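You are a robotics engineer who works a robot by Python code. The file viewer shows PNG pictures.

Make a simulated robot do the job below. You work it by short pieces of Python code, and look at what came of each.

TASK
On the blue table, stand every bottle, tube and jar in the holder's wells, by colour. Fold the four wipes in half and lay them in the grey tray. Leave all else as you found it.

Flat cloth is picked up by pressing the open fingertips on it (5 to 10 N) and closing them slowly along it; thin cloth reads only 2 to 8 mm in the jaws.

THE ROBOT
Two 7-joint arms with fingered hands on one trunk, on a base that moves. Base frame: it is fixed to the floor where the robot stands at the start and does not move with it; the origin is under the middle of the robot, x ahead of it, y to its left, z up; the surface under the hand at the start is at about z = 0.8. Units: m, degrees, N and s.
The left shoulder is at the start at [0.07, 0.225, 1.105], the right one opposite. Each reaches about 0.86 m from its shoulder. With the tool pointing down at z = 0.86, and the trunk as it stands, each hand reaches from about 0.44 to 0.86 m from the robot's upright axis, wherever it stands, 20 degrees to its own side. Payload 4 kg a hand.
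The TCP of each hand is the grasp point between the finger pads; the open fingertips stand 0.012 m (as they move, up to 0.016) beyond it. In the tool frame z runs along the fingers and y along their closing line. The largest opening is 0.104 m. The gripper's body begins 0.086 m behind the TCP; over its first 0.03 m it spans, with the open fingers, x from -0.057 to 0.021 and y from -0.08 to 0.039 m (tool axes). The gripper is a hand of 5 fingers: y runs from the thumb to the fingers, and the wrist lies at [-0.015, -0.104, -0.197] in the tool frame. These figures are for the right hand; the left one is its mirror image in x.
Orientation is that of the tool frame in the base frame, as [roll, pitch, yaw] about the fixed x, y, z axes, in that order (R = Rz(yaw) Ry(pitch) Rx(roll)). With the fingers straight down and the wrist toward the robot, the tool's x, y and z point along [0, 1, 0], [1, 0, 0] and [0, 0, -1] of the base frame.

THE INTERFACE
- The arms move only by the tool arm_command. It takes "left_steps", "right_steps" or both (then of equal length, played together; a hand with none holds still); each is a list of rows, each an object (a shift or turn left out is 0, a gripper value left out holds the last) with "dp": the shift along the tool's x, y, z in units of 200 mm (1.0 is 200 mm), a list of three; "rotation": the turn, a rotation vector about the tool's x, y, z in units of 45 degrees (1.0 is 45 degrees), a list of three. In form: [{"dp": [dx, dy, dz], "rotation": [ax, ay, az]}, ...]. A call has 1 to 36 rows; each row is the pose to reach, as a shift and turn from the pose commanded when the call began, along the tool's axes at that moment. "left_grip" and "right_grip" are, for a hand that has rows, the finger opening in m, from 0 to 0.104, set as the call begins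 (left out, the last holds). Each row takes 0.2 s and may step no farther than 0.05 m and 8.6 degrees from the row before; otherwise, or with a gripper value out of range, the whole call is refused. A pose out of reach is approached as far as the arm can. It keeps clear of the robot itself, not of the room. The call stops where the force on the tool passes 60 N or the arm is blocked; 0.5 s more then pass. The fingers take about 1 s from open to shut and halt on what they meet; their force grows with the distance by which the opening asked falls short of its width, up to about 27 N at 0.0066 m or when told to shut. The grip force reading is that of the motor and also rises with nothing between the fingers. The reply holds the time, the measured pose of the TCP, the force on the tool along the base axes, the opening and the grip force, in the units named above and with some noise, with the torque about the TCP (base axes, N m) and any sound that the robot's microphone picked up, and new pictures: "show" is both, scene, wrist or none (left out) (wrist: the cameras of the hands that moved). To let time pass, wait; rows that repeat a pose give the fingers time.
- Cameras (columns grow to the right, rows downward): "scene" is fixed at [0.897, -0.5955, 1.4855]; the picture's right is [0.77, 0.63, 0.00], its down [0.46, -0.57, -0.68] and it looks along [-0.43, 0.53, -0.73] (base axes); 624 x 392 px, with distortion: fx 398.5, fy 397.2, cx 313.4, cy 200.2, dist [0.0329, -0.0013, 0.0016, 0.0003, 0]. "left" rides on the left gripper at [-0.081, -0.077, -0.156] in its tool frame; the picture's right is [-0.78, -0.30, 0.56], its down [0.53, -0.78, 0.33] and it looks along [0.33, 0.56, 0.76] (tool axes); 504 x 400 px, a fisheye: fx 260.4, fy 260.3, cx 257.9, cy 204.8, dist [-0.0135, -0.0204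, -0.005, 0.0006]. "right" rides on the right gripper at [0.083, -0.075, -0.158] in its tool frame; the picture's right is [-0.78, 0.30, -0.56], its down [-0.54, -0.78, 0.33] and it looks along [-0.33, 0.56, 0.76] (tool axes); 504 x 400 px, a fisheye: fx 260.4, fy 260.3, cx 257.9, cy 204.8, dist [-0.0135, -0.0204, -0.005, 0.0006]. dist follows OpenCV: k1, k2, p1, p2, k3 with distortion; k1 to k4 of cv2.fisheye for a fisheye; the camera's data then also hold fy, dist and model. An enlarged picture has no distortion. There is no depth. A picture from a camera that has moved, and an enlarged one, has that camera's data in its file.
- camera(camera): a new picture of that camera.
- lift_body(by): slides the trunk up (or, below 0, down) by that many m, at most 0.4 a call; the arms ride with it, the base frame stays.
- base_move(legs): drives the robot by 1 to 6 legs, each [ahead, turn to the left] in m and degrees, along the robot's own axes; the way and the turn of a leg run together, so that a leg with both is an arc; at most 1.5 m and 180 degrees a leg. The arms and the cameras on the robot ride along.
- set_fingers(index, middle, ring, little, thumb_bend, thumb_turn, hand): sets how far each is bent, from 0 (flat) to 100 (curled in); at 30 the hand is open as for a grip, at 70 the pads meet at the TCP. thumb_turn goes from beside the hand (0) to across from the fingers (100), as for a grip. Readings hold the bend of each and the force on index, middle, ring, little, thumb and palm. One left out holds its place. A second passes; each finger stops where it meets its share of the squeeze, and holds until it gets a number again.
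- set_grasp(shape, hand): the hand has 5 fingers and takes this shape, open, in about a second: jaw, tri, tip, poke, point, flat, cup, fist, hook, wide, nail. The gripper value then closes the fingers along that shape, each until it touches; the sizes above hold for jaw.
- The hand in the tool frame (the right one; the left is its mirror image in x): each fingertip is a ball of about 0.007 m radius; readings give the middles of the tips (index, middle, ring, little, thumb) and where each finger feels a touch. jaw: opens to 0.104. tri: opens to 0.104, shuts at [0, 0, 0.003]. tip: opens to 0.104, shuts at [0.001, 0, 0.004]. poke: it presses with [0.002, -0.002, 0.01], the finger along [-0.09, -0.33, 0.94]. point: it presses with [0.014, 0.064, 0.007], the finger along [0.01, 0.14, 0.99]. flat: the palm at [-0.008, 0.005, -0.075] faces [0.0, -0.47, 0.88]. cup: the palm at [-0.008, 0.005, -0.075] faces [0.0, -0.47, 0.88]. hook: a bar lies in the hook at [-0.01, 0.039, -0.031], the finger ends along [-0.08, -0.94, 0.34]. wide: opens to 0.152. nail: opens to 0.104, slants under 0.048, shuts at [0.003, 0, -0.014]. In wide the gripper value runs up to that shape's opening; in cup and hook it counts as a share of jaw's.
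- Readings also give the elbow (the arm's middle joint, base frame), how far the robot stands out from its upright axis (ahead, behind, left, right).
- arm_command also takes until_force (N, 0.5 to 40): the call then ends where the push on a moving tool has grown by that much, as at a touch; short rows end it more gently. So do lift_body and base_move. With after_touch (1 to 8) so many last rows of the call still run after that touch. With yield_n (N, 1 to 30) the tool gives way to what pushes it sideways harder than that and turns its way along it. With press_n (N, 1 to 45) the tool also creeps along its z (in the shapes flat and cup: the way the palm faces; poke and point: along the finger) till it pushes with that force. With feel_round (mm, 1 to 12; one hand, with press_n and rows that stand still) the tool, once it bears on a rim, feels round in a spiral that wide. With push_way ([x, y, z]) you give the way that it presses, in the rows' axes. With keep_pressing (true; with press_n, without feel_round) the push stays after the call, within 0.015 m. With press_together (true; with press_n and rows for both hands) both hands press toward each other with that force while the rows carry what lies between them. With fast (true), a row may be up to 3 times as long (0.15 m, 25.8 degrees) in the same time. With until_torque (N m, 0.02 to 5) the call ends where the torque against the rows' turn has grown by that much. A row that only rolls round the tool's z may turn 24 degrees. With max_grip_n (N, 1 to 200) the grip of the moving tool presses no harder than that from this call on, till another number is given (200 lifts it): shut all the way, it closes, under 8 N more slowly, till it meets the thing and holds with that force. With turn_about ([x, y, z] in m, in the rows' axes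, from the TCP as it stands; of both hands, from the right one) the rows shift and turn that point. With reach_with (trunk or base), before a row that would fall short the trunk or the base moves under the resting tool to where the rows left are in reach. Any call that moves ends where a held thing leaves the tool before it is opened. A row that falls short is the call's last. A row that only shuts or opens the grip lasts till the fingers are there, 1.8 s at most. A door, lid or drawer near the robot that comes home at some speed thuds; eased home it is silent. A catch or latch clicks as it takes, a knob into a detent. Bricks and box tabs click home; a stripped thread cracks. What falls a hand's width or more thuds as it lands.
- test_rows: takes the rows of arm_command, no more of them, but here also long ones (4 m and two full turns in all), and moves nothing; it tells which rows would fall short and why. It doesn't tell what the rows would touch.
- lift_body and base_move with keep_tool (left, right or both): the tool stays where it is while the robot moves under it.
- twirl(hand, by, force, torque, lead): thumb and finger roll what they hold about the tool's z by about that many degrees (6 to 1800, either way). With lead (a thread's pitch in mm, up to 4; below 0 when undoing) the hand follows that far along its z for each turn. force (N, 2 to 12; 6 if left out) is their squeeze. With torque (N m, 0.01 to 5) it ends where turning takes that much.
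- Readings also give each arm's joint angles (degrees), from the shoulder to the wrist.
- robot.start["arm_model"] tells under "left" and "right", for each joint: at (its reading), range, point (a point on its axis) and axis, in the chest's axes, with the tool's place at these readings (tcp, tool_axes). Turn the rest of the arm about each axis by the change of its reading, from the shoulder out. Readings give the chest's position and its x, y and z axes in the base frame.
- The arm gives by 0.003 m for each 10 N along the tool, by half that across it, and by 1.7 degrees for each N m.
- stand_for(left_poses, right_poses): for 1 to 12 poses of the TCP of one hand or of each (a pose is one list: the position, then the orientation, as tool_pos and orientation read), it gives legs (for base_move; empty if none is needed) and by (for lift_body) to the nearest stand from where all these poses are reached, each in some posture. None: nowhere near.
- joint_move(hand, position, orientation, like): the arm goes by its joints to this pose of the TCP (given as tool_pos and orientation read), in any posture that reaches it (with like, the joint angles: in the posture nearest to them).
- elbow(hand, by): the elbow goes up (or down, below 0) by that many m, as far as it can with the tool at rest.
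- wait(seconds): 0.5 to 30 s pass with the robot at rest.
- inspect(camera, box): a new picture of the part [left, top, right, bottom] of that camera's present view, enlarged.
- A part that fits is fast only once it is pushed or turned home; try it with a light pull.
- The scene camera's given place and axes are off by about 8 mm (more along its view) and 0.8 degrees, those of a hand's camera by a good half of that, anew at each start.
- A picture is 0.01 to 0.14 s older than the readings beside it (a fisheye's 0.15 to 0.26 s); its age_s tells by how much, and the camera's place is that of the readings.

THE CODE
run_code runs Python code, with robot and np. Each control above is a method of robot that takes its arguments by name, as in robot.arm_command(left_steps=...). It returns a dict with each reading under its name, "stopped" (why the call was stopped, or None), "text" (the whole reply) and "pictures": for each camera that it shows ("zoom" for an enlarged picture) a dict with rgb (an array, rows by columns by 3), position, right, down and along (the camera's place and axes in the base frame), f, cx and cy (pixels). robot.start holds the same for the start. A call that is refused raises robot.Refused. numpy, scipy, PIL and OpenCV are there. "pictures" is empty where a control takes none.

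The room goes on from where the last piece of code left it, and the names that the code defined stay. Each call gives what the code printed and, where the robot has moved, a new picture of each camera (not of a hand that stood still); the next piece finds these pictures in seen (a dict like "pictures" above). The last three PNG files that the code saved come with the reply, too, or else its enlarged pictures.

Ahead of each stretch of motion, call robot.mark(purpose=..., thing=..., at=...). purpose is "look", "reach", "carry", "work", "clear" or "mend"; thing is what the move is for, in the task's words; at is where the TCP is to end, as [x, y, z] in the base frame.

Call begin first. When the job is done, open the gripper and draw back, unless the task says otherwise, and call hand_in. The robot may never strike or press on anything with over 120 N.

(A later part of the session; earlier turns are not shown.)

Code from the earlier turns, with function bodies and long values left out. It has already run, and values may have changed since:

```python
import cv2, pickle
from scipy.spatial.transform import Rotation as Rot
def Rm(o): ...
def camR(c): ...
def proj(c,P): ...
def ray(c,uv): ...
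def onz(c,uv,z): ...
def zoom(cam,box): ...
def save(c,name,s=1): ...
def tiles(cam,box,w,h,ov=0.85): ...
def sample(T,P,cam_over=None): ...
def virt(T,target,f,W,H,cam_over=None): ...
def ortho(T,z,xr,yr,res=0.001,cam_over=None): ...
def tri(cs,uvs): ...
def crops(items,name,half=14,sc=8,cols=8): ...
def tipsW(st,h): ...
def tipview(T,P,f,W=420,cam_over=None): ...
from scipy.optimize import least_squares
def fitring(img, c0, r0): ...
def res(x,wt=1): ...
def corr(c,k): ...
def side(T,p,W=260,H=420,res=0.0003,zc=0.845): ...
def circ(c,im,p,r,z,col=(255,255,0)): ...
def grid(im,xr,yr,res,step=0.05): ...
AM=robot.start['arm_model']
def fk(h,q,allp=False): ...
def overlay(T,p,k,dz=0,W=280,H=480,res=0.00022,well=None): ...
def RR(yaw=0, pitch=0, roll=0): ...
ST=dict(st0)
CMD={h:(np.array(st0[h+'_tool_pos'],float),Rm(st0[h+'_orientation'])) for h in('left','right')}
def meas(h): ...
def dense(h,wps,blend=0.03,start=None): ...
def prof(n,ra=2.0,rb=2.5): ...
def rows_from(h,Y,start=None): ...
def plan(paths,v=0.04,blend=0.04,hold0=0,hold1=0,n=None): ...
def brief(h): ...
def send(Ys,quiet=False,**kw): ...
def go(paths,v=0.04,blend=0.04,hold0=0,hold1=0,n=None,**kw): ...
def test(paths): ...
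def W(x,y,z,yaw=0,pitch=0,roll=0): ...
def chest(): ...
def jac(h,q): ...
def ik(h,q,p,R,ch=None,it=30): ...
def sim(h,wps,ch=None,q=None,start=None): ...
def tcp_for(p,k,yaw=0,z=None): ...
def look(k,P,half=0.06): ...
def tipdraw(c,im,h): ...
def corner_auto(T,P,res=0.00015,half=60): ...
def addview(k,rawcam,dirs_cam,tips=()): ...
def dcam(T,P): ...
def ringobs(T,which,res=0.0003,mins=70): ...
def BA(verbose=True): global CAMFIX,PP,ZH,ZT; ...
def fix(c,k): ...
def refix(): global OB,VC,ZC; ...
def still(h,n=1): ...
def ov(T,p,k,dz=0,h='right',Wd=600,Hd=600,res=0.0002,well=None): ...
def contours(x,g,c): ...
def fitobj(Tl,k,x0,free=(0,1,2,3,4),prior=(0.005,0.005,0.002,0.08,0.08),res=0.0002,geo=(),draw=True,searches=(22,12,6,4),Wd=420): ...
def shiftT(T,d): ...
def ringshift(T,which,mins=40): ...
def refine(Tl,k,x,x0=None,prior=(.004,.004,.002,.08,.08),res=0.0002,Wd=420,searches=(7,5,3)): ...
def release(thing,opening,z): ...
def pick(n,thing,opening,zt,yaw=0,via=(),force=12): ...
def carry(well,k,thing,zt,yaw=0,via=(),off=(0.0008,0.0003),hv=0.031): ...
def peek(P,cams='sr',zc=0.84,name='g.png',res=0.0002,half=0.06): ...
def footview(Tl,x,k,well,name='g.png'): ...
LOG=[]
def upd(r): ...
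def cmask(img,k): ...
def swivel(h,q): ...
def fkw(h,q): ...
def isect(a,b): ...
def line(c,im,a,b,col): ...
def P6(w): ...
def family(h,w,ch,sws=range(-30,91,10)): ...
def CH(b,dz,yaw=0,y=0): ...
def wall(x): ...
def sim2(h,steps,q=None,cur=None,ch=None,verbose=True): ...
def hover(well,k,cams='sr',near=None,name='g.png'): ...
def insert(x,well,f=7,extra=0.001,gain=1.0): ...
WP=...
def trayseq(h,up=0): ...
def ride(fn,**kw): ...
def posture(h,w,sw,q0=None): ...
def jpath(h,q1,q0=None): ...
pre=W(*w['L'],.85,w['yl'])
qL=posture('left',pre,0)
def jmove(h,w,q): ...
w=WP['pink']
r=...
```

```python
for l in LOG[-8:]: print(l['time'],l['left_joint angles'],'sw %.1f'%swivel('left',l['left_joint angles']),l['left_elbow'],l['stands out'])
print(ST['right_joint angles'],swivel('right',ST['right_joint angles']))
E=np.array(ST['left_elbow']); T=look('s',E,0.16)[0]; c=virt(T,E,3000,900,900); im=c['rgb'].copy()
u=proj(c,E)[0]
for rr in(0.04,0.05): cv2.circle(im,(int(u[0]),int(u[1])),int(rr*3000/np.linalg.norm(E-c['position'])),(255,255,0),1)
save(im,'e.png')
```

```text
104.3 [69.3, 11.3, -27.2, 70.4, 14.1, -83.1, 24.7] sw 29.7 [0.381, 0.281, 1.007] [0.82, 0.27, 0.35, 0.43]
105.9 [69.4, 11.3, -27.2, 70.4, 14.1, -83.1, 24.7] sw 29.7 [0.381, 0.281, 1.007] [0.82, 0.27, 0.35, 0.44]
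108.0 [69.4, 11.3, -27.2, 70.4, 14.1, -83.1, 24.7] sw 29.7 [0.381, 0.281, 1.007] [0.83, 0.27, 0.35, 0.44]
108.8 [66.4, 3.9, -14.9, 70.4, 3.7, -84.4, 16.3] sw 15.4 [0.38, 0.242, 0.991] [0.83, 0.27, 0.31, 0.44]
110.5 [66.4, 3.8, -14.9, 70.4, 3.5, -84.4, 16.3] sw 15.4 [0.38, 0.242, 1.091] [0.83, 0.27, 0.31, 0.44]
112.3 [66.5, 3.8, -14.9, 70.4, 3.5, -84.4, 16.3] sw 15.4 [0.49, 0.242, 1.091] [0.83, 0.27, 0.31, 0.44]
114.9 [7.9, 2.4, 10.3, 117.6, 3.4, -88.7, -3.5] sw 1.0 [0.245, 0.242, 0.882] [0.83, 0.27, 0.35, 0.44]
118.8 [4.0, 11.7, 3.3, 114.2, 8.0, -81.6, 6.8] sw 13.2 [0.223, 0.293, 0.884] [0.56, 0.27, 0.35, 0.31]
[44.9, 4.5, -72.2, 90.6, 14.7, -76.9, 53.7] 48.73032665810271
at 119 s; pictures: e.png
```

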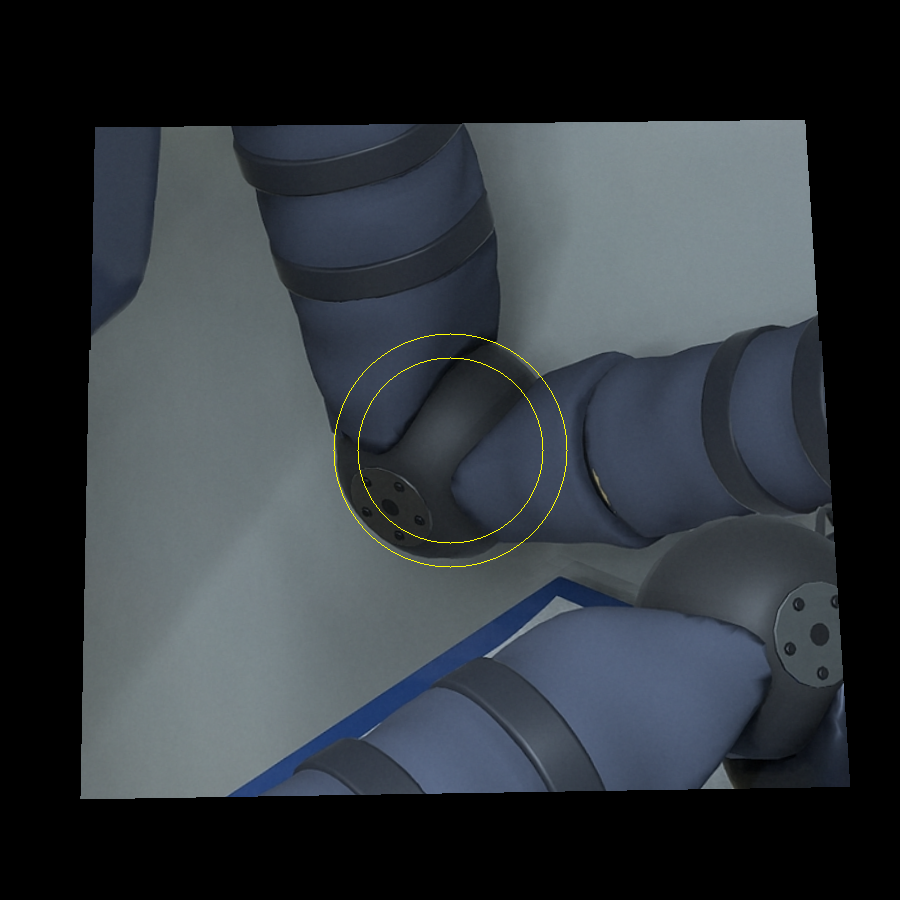

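```python
def chl(l): return np.array(l['chest position'],float),np.array(l['chest axes'],float).T
def nullv(h,q):
    J=jac(h,q)[2]; n=np.linalg.svd(J)[2][-1]; 
    s=(swivel(h,np.array(q)+n*0.1)-swivel(h,q))/0.1; return n/s
def fkc(h,q,ch):
    P,R=fk(h,q); u,s,vt=np.linalg.svd(R); return ch[0]+ch[1]@P,ch[1]@u@vt
for a,b_ in zip(LOG[:-1],LOG[1:]):
    for h in('right','left'):
        qa,qb=a[h+'_joint angles'],b_[h+'_joint angles']
        if np.abs(np.array(qa)-qb).max()<0.8: continue
        ch=chl(b_); q,_,_=sim2(h,[fkc(h,qb,ch)],q=qa,cur=fkc(h,qa,ch),ch=ch,verbose=False)
        print(h[0],'dt %.1f'%(b_['time']-a['time']),'sw %.1f->%.1f drift %.1f'%(swivel(h,qa),swivel(h,qb),swivel(h,qb)-swivel(h,q)),np.round(qb).astype(int),'n',nullv(h,qb).round(2))
```

```text
r dt 2.1 sw 49.2->50.4 drift 1.7 [ 76  12 -49  50  41 -73  18] n [ 0.32  0.27 -0.98 -0.    0.8   0.29  0.35]
r dt 2.5 sw 50.4->57.1 drift -0.7 [ 45  40 -48 123  34 -93  52] n [ 0.82  0.57 -1.05  0.    0.47  0.5   0.75]
r dt 3.0 sw 57.1->50.0 drift 0.1 [ 71  18 -48  52  40 -69  19] n [ 0.33  0.29 -1.01 -0.    0.76  0.29  0.37]
r dt 1.5 sw 50.0->50.5 drift -0.3 [ 68  19 -48  53  38 -66  21] n [ 0.34  0.29 -1.01 -0.    0.73  0.29  0.4 ]
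r dt 2.4 sw 50.5->49.0 drift -0.7 [ 73  19 -46  55  40 -73  20] n [ 0.34  0.31 -1.   -0.    0.77  0.3   0.38]
r dt 2.5 sw 49.0->51.0 drift 0.2 [ 57  18 -53  89  47 -74  14] n [ 0.57  0.41 -0.91 -0.    0.56  0.53  0.51]
r dt 2.8 sw 51.0->52.9 drift 1.3 [ 61  31 -45  77  37 -78  33] n [ 0.5   0.42 -1.05 -0.    0.66  0.39  0.52]
r dt 1.5 sw 52.9->53.7 drift -0.2 [ 58  31 -46  78  34 -75  35] n [ 0.51  0.42 -1.05 -0.    0.62  0.36  0.56]
r dt 3.3 sw 53.7->51.7 drift -0.4 [ 65  30 -44  79  37 -83  33] n [ 0.5   0.44 -1.04 -0.    0.69  0.39  0.53]
l dt 3.3 sw 22.7->29.7 drift 6.4 [ 69  11 -27  70  14 -83  25] n [ 0.26  0.5  -0.88 -0.    0.74  0.15  0.58]
r dt 2.6 sw 51.7->50.4 drift 1.0 [ 66   0 -57  61  34 -71  29] n [ 0.41  0.27 -0.87 -0.    0.7   0.29  0.46]
r dt 3.3 sw 50.4->52.1 drift -2.6 [ 59  36 -40  75  43 -75  21] n [ 0.47  0.45 -1.09 -0.    0.66  0.43  0.47]
r dt 1.7 sw 52.1->54.0 drift 1.2 [ 56  37 -42  76  42 -70  23] n [ 0.5   0.44 -1.1  -0.    0.61  0.43  0.5 ]
r dt 2.1 sw 54.0->52.6 drift -0.3 [ 60  37 -41  77  44 -75  23] n [ 0.49  0.46 -1.1  -0.    0.65  0.44  0.48]
r dt 2.5 sw 52.6->52.0 drift 0.7 [ 53  20 -56 109  32 -91  44] n [ 0.7   0.44 -0.86 -0.    0.55  0.45  0.71]
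r dt 3.3 sw 52.0->47.5 drift -2.3 [ 70  22 -43  52  40 -70  17] n [ 0.31  0.31 -1.02 -0.    0.76  0.29  0.37]
r dt 1.6 sw 47.5->49.7 drift 1.5 [ 67  23 -45  54  40 -66  19] n [ 0.34  0.31 -1.03 -0.    0.73  0.3   0.39]
r dt 2.1 sw 49.7->48.2 drift -0.5 [ 72  23 -44  55  40 -72  18] n [ 0.34  0.32 -1.03 -0.    0.77  0.31  0.38]
r dt 3.1 sw 48.2->53.6 drift 4.0 [ 56  13 -63 107  32 -90  48] n [ 0.71  0.35 -0.79 -0.    0.57  0.43  0.7 ]
r dt 3.9 sw 53.6->48.8 drift -4.0 [ 70  26 -43  50  44 -68  12] n [ 0.31  0.3  -1.05 -0.    0.77  0.3   0.34]
r dt 1.6 sw 48.8->51.9 drift 1.7 [ 67  28 -45  54  43 -64  15] n [ 0.35  0.31 -1.06 -0.    0.72  0.31  0.38]
r dt 2.1 sw 51.9->50.2 drift -0.5 [ 72  28 -44  55  43 -70  14] n [ 0.35  0.32 -1.06 -0.    0.76  0.33  0.37]
l dt 0.8 sw 29.7->15.4 drift -14.2 [ 66   4 -15  70   4 -84  16] n [ 0.14  0.54 -0.84 -0.    0.75  0.04  0.6 ]
r dt 1.7 sw 50.3->51.2 drift 0.9 [ 72  28 -45  54  44 -70  14] n [ 0.36  0.31 -1.07 -0.    0.76  0.33  0.36]
l dt 2.6 sw 15.4->1.0 drift -20.9 [  8   2  10 118   3 -89  -4] n [-0.15  0.82 -0.55  0.    0.46  0.05  0.88]
r dt 3.9 sw 51.2->48.7 drift 2.5 [ 45   4 -72  91  15 -77  54] n [ 0.66  0.21 -0.78 -0.    0.52  0.19  0.73]
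l dt 3.9 sw 1.0->13.2 drift 12.2 [  4  12   3 114   8 -82   7] n [-0.05  0.81 -0.57  0.    0.38  0.12  0.86]
at 119 s; pictures: none, as the robot has not moved
```

```python
def resync(h):
    p,R=meas(h); CMD[h]=(p.copy(),CMD[h][1])
def dz_rows(dzs): return {h:np.array([np.r_[CMD[h][0]+[0,0,d],0,0,0] for d in dzs]) for h in('left','right')}
robot.mark(purpose='work',thing='pink wipe',at=[*w['R'],0.811])
r=send(dz_rows([-0.005,-0.005,-0.005]),press_n=7)
print(ST['time'],ST['left_joint angles'],swivel('left',ST['left_joint angles']),ST['left_fingertips'],ST['right_fingertips'])
```

```text
left p [0.6106 0.284  0.8121] err mm [0.1 0.  0.1] rot err [ 0.31 -0.07 -0.2 ] F [-0.5, 0.9, 8.6] open 0.0442 gf 0.0 ff [0.0, 0.0, 0.0, 0.0, 0.5, 0.0] elbow [0.222, 0.292, 0.884]
right p [0.6051 0.1144 0.8121] err mm [1.1 0.4 0.1] rot err [ 0.2  -0.24 -0.2 ] F [0.8, -1.4, 6.8] open 0.0442 gf 0.2 ff [0.1, 0.1, 0.0, 0.0, 0.0, 0.0] elbow [0.416, -0.231, 0.974]
  >> ["left joints allow a turn about the tool's z of: [210.0, -50.0]", "right joints allow a turn about the tool's z of: [50.0, -130.0]"]
119.8 [3.8, 11.6, 3.3, 113.3, 7.9, -80.5, 6.8] 13.190946292303888 [[-0.0064, 0.0284, 0.0042], [0.0114, 0.029, 0.0038], [0.0267, 0.0298, 0.0001], [0.0414, 0.0321, -0.013], [-0.0002, -0.0304, 0.0031]] [[0.0059, 0.03, 0.0032], [-0.0108, 0.0296, 0.0038], [-0.0272, 0.0296, 0.0011], [-0.0409, 0.0305, -0.0124], [0.0, -0.0299, 0.0034]]
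at 120 s; pictures: scene, right, left
```

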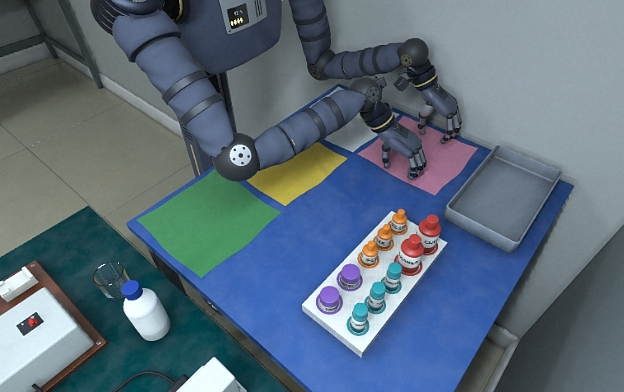

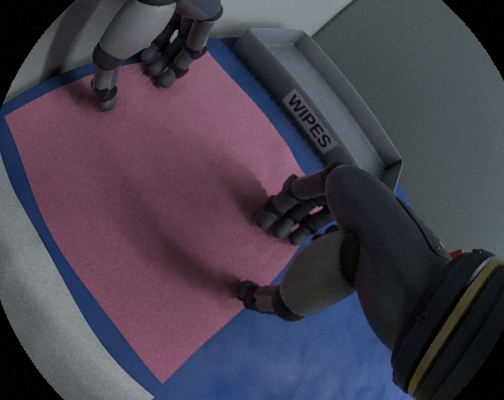

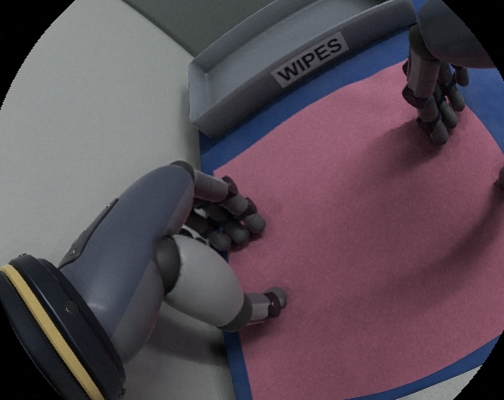

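```python
r=send(dz_rows([0]*6),press_n=7,left_grip=0.0,right_grip=0.0,max_grip_n=7.5)
print(ST['time'],ST['left_joint angles'],ST['left_fingertips'],ST['right_fingertips'])
def views(P,half=0.17,res=0.0005,cams='slr',name='g.png',W_=620,H_=620):
    ims=[]; out={}
    for c in cams:
        try:
            T=look(c,P,half)[0]; v=virt(T,P,np.linalg.norm(np.array(P)-T[0]['position'])/res,W_,H_); ims.append(v['rgb']); out[c]=(T,v)
        except Exception as e: print(c,e)
    save(np.hstack(ims),name); return out
vv=views([0.607,0.205,0.81],half=0.2)
```

```text
left p [0.609  0.2834 0.8117] err mm [-1.5 -0.6 -0.3] rot err [-0.   0.  -0.2] F [-3.8, 0.6, 8.9] open 0.0261 gf 7.9 ff [0.0, 0.1, 0.0, 0.0, 5.8, 0.0] elbow [0.22, 0.292, 0.884]
right p [0.6053 0.1148 0.8125] err mm [1.3 0.8 0.5] rot err [ 0.35 -0.61 -0.2 ] F [3.0, 1.1, 5.2] open 0.0248 gf 0.0 ff [0.8, 0.1, 0.0, 0.0, 0.0, 0.1] elbow [0.416, -0.232, 0.973]
  >> ["left joints allow a turn about the tool's z of: [210.0, -50.0]", "right joints allow a turn about the tool's z of: [50.0, -130.0]"]
121.5 [3.6, 11.6, 3.4, 113.5, 8.2, -80.5, 6.7] [[-0.0059, 0.0184, 0.0032], [0.0109, 0.0124, 0.0037], [0.0272, 0.0133, 0.0], [0.0429, 0.0153, -0.0114], [-0.0001, -0.0245, 0.0028]] [[0.0062, 0.0103, 0.0044], [-0.0111, 0.0216, 0.0033], [-0.027, 0.0023, 0.0003], [-0.0431, 0.0088, -0.0121], [0.0001, -0.0265, 0.0031]]
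at 122 s; pictures: scene, right, left, g.png
```

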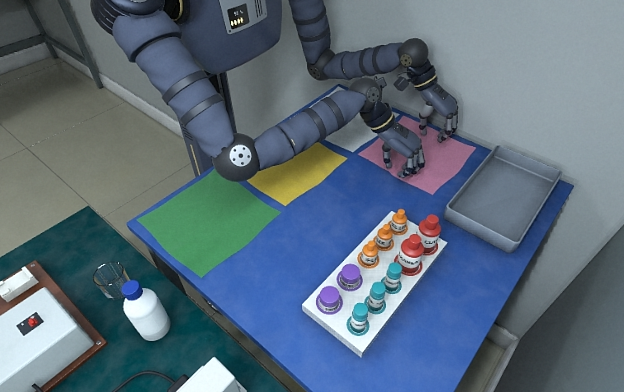

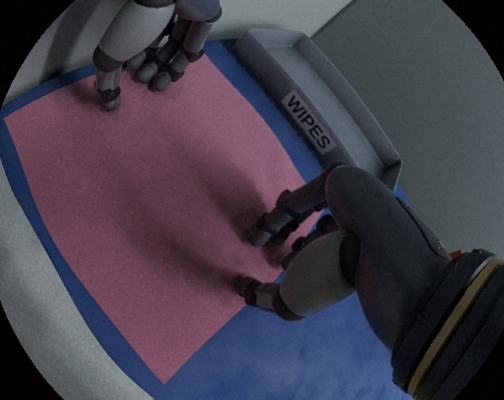

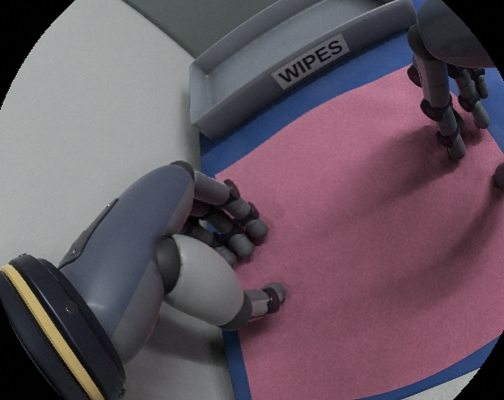

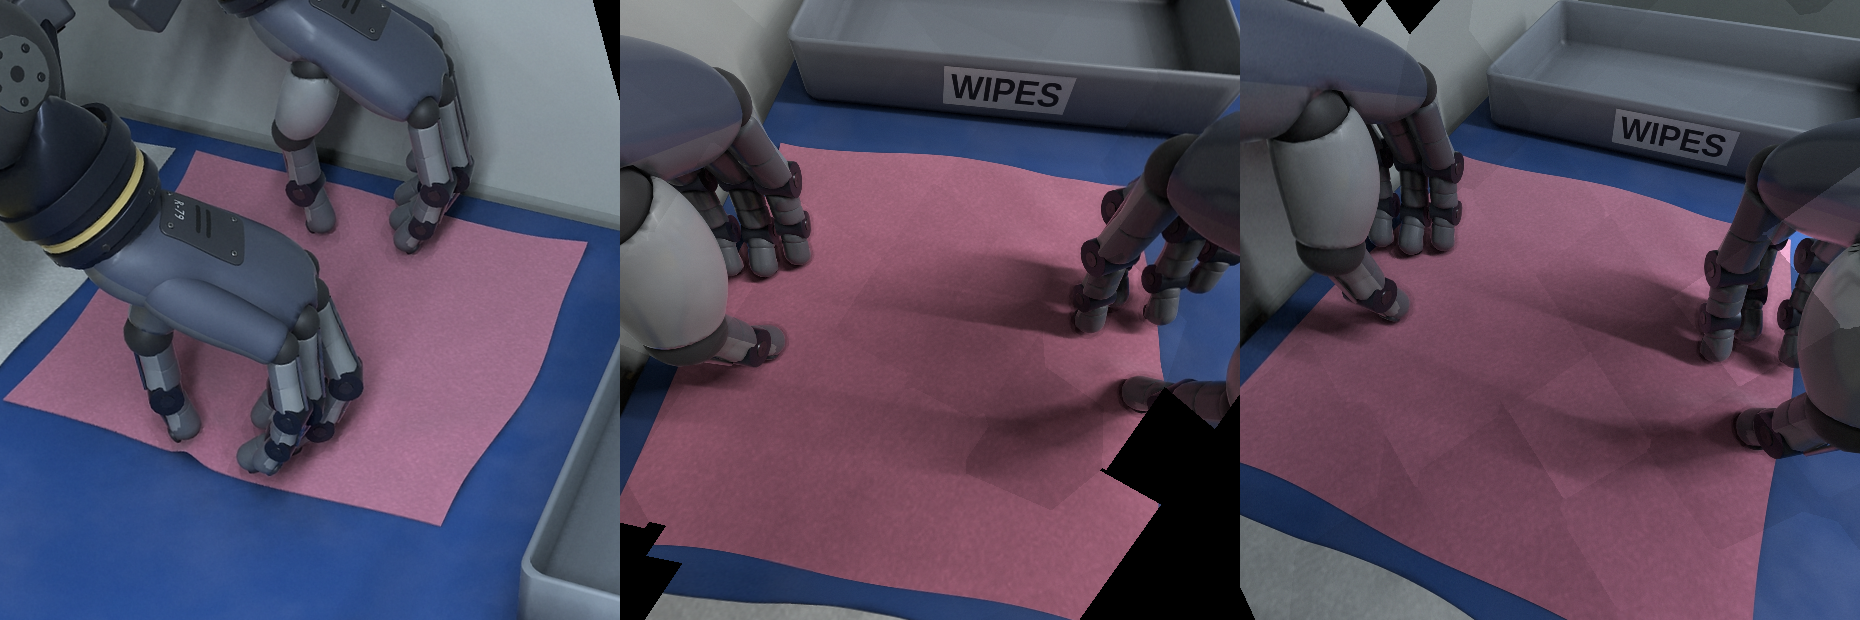

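```python
r=send(dz_rows([0]*5),press_n=6,left_grip=0.0,right_grip=0.0,max_grip_n=25)
print(ST['time'],ST['left_joint angles'],ST['left_fingertips'],ST['right_fingertips'])
vv=views([0.607,0.205,0.81],half=0.2)
```

```text
left p [0.611  0.2834 0.8118] err mm [ 0.5 -0.6 -0.2] rot err [ 0.02 -0.2  -0.2 ] F [1.3, 1.2, 4.4] open 0.0003 gf 0.1 ff [0.1, 0.1, 0.0, 0.1, 1.3, 0.0] elbow [0.221, 0.292, 0.884]
right p [0.6052 0.1143 0.8105] err mm [ 1.2  0.3 -1.5] rot err [ 0.11 -0.28 -0.1 ] F [-0.5, 0.2, 3.9] open 0.005 gf 25.4 ff [0.0, 0.1, 0.0, 0.0, 0.1, 0.0] elbow [0.416, -0.232, 0.973]
STOPPED stopped in row 3 (left hand): the held thing left the tool; the commanded pose is now the measured one
  >> ["left joints allow a turn about the tool's z of: [210.0, -50.0]", "right joints allow a turn about the tool's z of: [50.0, -130.0]", 'stopped in row 3 (left hand): the held thing left the tool; the commanded pose is now the measured one']
122.6 [3.7, 11.5, 3.4, 113.5, 8.1, -80.4, 6.8] [[-0.0057, 0.0087, 0.0046], [0.0107, 0.0018, 0.0042], [0.0266, 0.0028, 0.0009], [0.043, 0.0046, -0.0122], [0.0, -0.0072, 0.0022]] [[0.0059, -0.0047, 0.0011], [-0.0111, 0.009, 0.0018], [-0.0277, 0.0007, -0.0004], [-0.0432, 0.0031, -0.0116], [-0.0038, -0.0018, -0.0021]]
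at 123 s; pictures: scene, right, left, g.png
```

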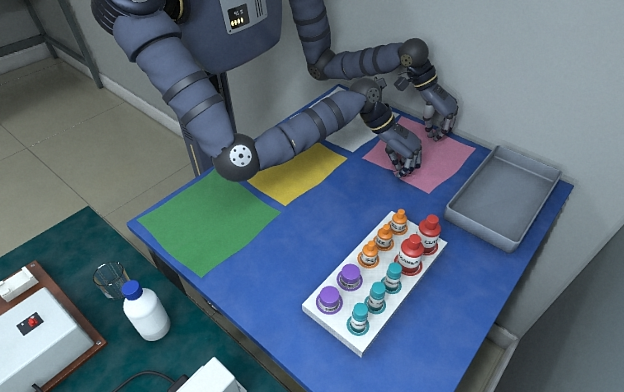

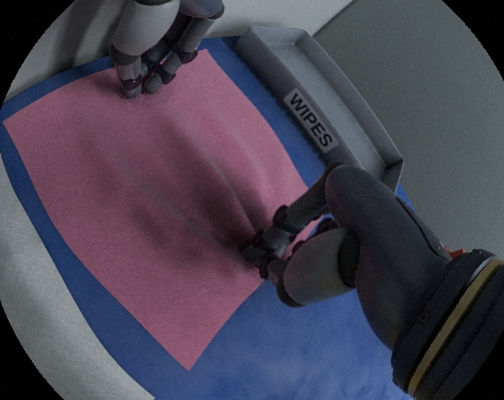

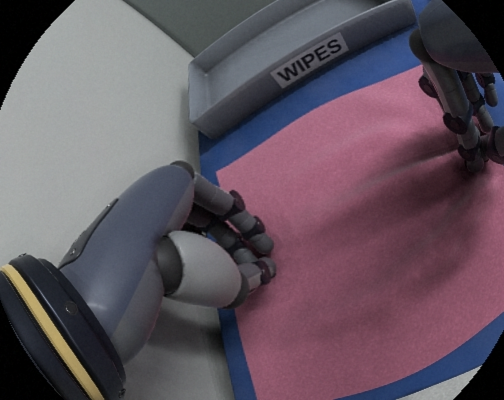

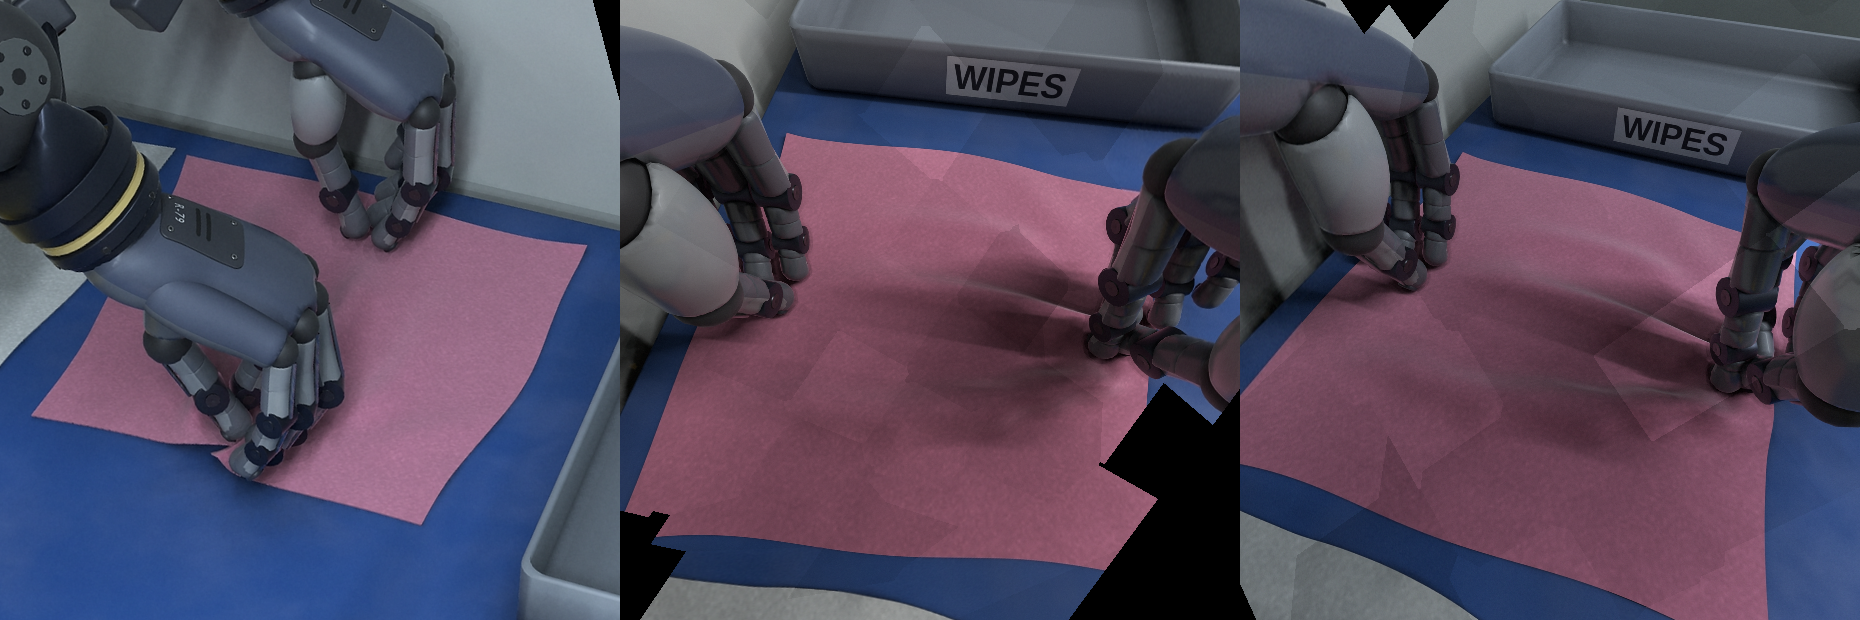

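```python
for h in CMD: resync(h)
ims=[]
for P in([0.605,0.114,0.81],[0.611,0.284,0.81]):
    row=[]
    for c in 'slr':
        T=look(c,P,0.07)[0]; v=virt(T,P,np.linalg.norm(np.array(P)-T[0]['position'])/0.00018,600,500); row.append((255*(v['rgb']/255.)**0.7).astype(np.uint8))
    ims.append(np.hstack(row))
save(np.vstack(ims),'g.png')
xr,yr=(0.46,0.76),(0.04,0.36)
save(np.hstack([grid(ortho(vv[c][0],0.801,xr,yr,0.0005),xr,yr,0.0005) for c in 'slr']),'o.png')
```

```text
at 123 s; pictures: g.png, o.png
```

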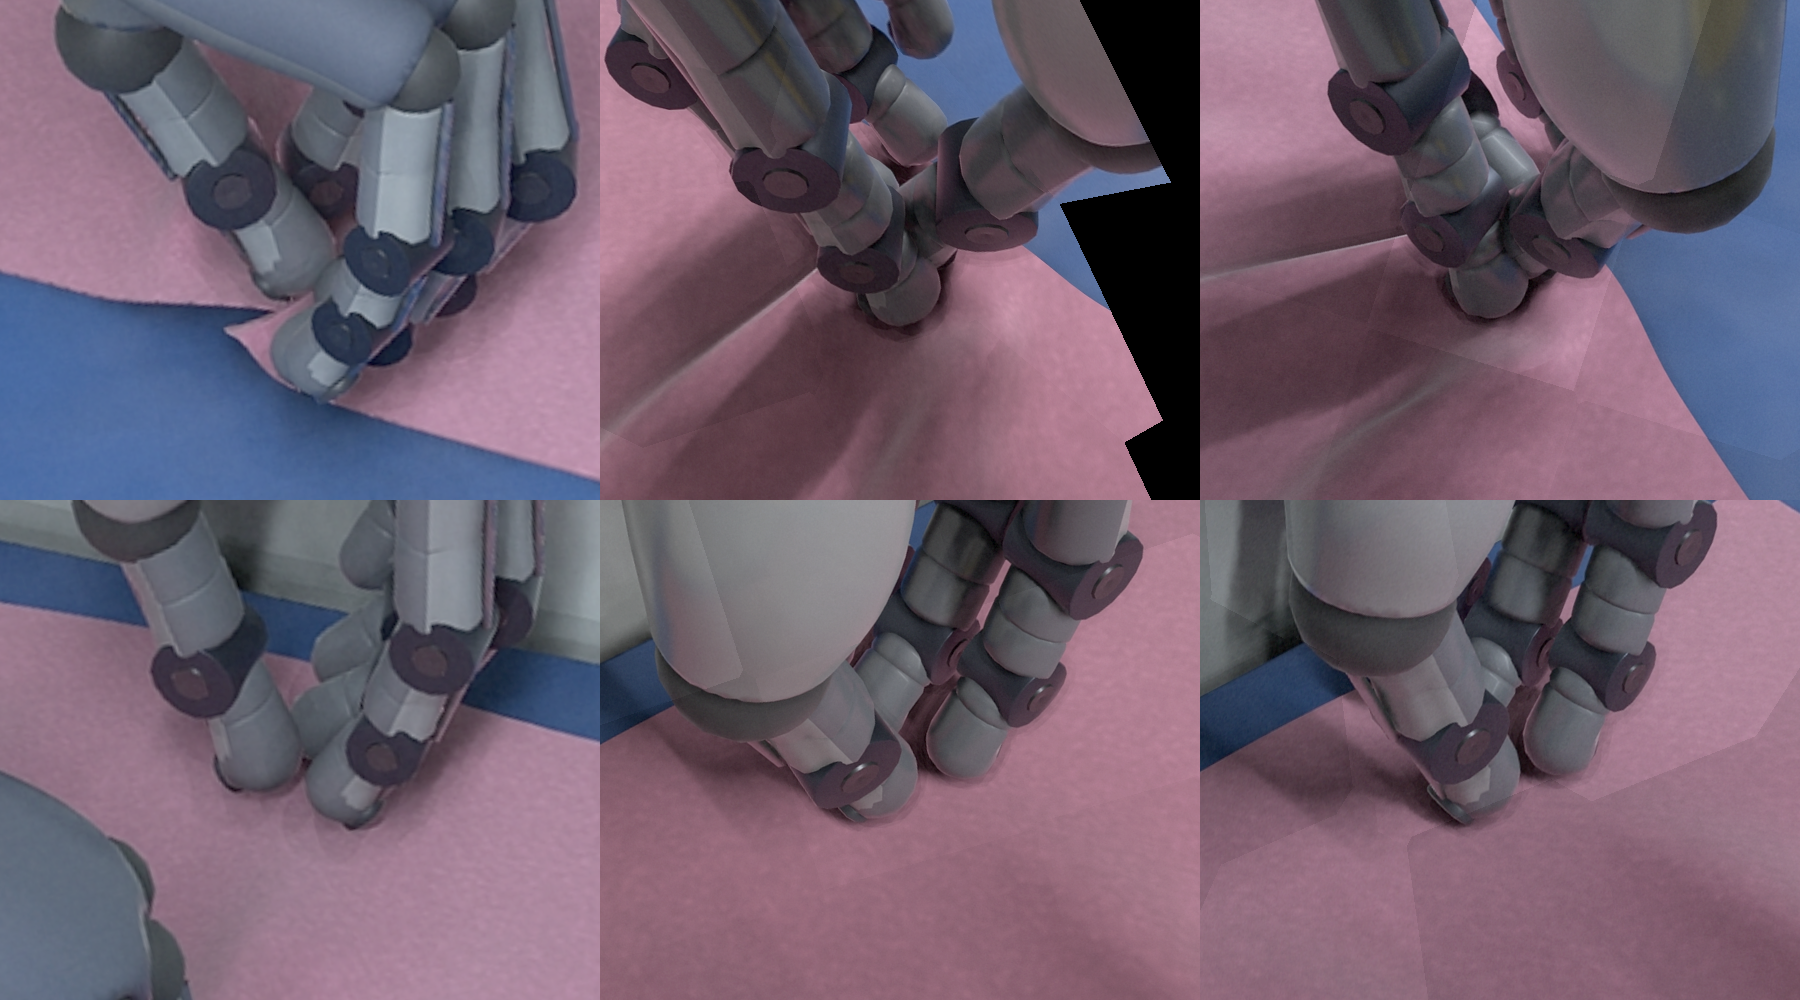

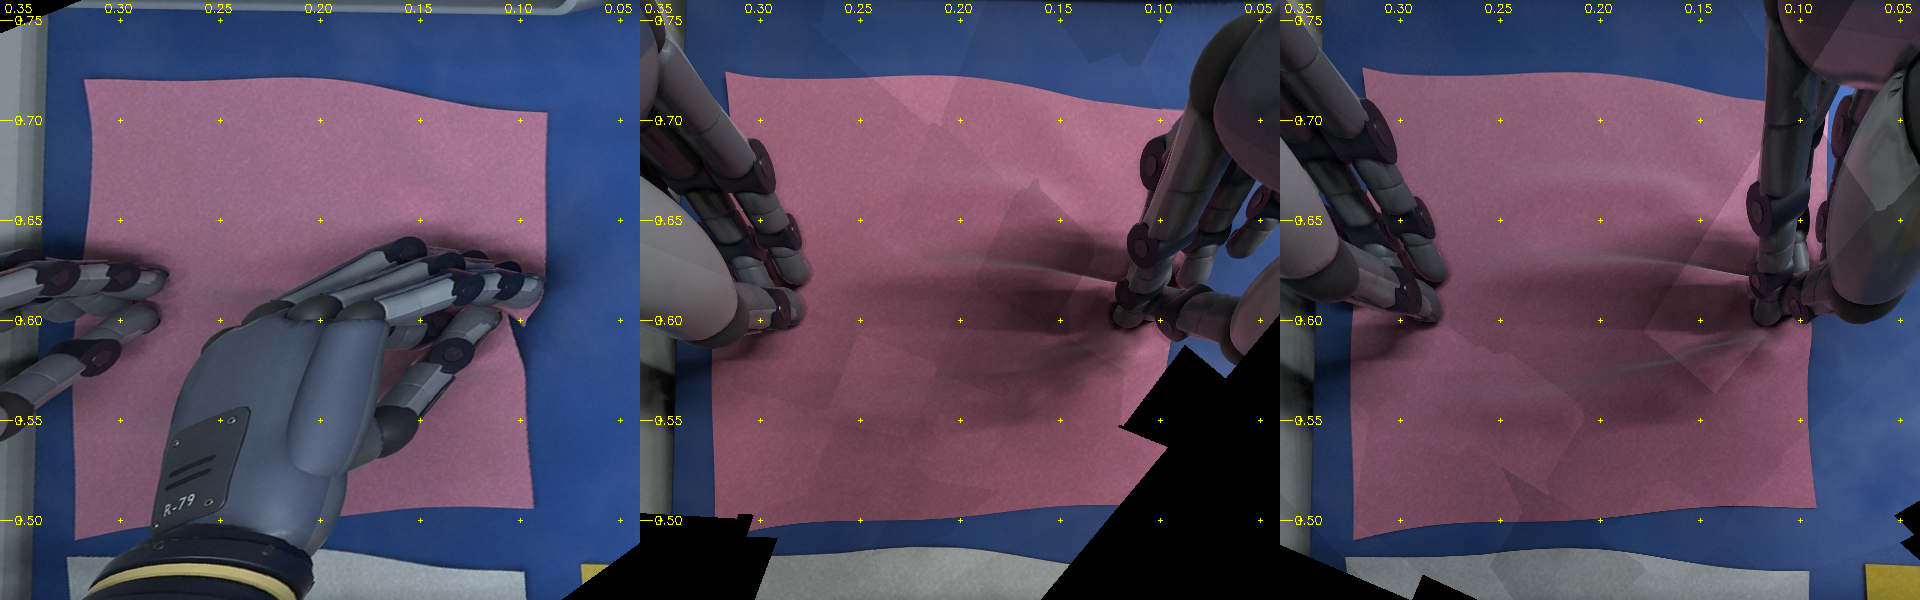

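```python
robot.mark(purpose='mend',thing='pink wipe',at=[0.6085,0.288,0.812])
p=CMD['left'][0]
Y=plan({'left':[(p+[0,0,0.008],RR(6,-0.3))]},n=2); r=send(Y,quiet=True)
r=go({'left':[W(.6085,.288,.820,6,-0.7),W(.6085,.288,.8125,6,-0.7)]},n=3,hold0=1,left_grip=0.08,max_grip_n=25)
print(ST['left_joint angles'])
def hold(hs,n): return {h:still(h,n) for h in hs}
r=send(hold(['left'],2),press_n=8); resync('left'); print(ST['left_fingertips'])
r=send(hold(['left'],2),press_n=8,left_grip=0.06); resync('left'); print(ST['left_fingertips'])
vv=views([0.607,0.25,0.81],half=0.2,res=0.0004)
```

```text
>> ["left joints allow a turn about the tool's z of: [210.0, -60.0]"]
left p [0.6084 0.2872 0.8123] err mm [-0.1 -0.8 -0.2] rot err [-0.06 -0.41 -0.4 ] F [0.6, -0.4, 3.2] open 0.0782 gf 0.0 ff [0.0, 0.0, 0.0, 0.0, 0.0, 0.1] elbow [0.221, 0.295, 0.884]
  >> ["left joints allow a turn about the tool's z of: [210.0, -60.0]"]
[3.6, 12.1, 3.9, 113.5, 9.2, -81.0, 6.4]
left p [0.6083 0.2871 0.8122] err mm [-0.2 -0.9 -0.3] rot err [-0.03 -0.71 -0.5 ] F [0.9, -0.9, 6.2] open 0.0785 gf 0.0 ff [0.0, 0.0, 0.1, 0.1, 0.0, 0.0] elbow [0.2191, 0.295, 0.884]
  >> ["left joints allow a turn about the tool's z of: [210.0, -60.0]"]
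[[-0.0051, 0.0464, 0.0042], [0.0116, 0.0479, 0.0044], [0.0263, 0.0472, 0.0015], [0.0425, 0.049, -0.0157], [0.0002, -0.0478, 0.0027]]
left p [0.6098 0.2879 0.8116] err mm [ 1.5  0.8 -0.6] rot err [-0.02 -0.81 -0.4 ] F [2.5, 0.2, 7.7] open 0.0617 gf 0.0 ff [0.1, 0.1, 0.1, 0.0, 0.7, 0.0] elbow [0.22, 0.296, 0.884]
  >> ["left joints allow a turn about the tool's z of: [210.0, -60.0]"]
[[-0.0064, 0.0365, 0.004], [0.0097, 0.0435, 0.0028], [0.0267, 0.0384, -0.0004], [0.0421, 0.0393, -0.0123], [0.0005, -0.0363, 0.0035]]
at 128 s; pictures: scene, right, left, g.png
```

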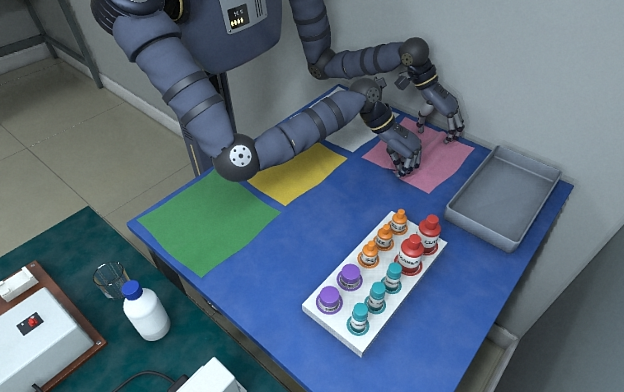

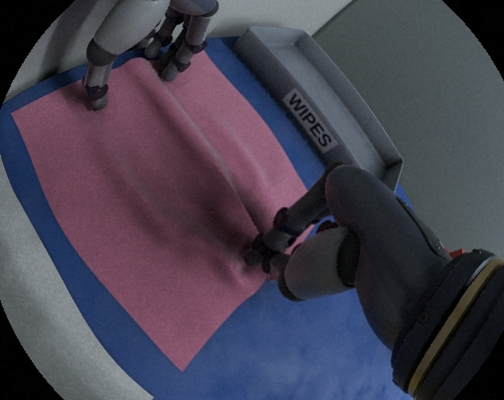

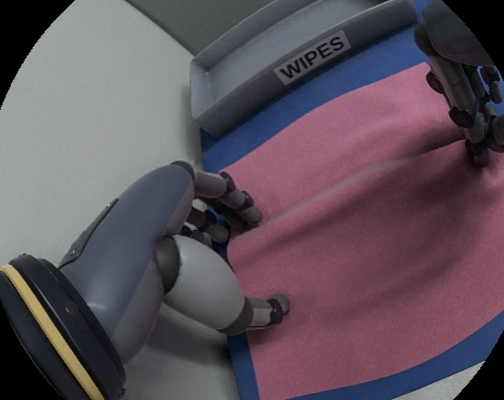

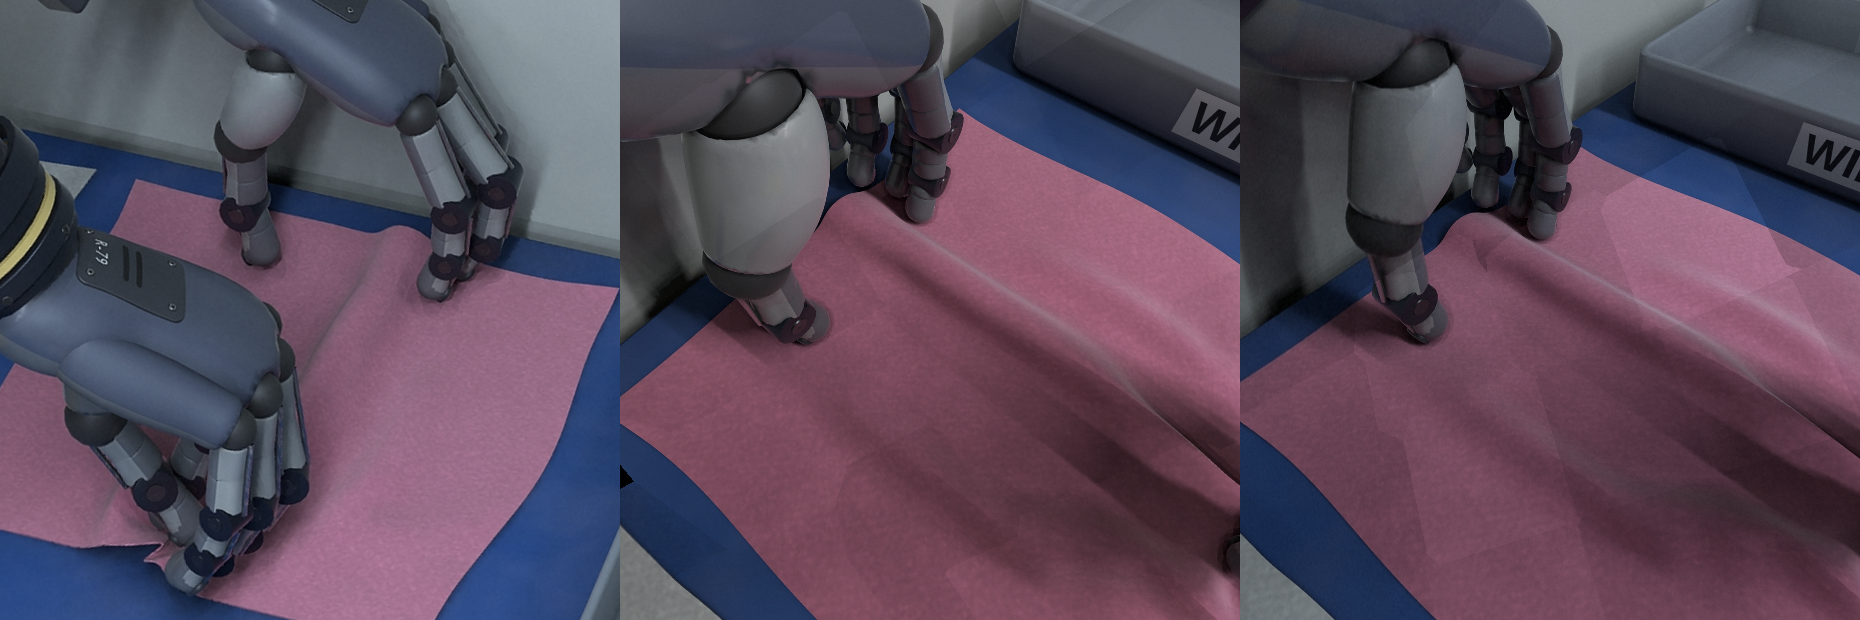

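```python
robot.mark(purpose='work',thing='pink wipe',at=[0.6085,0.288,0.812])
for gval in(0.04,0.02,0.0):
    r=send(hold(['left'],2 if gval else 3),press_n=6,left_grip=gval); resync('left'); print(ST['left_fingertips'])
vv=views([0.607,0.21,0.81],half=0.2,res=0.00045)
ims=[]
for P in([0.605,0.114,0.81],[0.609,0.288,0.81]):
    row=[]
    for c in 'slr':
        T=look(c,P,0.07)[0]; v=virt(T,P,np.linalg.norm(np.array(P)-T[0]['position'])/0.0002,600,450); row.append((255*(v['rgb']/255.)**0.7).astype(np.uint8))
    ims.append(np.hstack(row))
save(np.vstack(ims),'g2.png')
```

```text
left p [0.6092 0.288  0.812 ] err mm [-0.6  0.1  0.4] rot err [ 0.08 -0.8  -0.4 ] F [2.8, -0.2, 6.0] open 0.0508 gf 25.0 ff [0.0, 0.1, 0.1, 0.1, 0.1, 0.1] elbow [0.219, 0.296, 0.884]
  >> ["left joints allow a turn about the tool's z of: [210.0, -60.0]"]
[[-0.0058, 0.028, 0.0036], [0.011, 0.0427, 0.0031], [0.027, 0.0287, 0.0001], [0.0433, 0.0307, -0.0124], [0.0001, -0.0274, 0.0016]]
left p [0.6079 0.288  0.8108] err mm [-1.3  0.  -1.2] rot err [-0.08 -0.21 -0.3 ] F [-1.2, -0.7, 6.1] open 0.0182 gf 5.9 ff [0.0, 0.0, 0.0, 0.0, 0.0, 0.0] elbow [0.22, 0.296, 0.884]
  >> ["left joints allow a turn about the tool's z of: [210.0, -60.0]"]
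[[-0.0054, 0.0086, 0.0012], [0.0111, 0.0231, 0.0018], [0.0268, 0.0173, 0.0001], [0.0426, 0.0199, -0.0119], [0.0001, 0.0026, -0.0027]]
left p [0.609  0.2876 0.8112] err mm [ 1.1 -0.4  0.4] rot err [-0.07 -0.31 -0.3 ] F [0.8, -0.2, 5.8] open 0.0086 gf 24.5 ff [0.0, 0.0, 0.1, 0.0, 0.0, 0.0] elbow [0.221, 0.295, 0.884]
  >> ["left joints allow a turn about the tool's z of: [210.0, -60.0]"]
[[-0.0053, 0.0074, 0.0032], [0.0109, 0.0157, 0.0009], [0.0274, 0.0106, 0.0001], [0.0426, 0.013, -0.0122], [0.004, 0.0064, -0.0032]]
at 132 s; pictures: scene, left, g.png, g2.png
```

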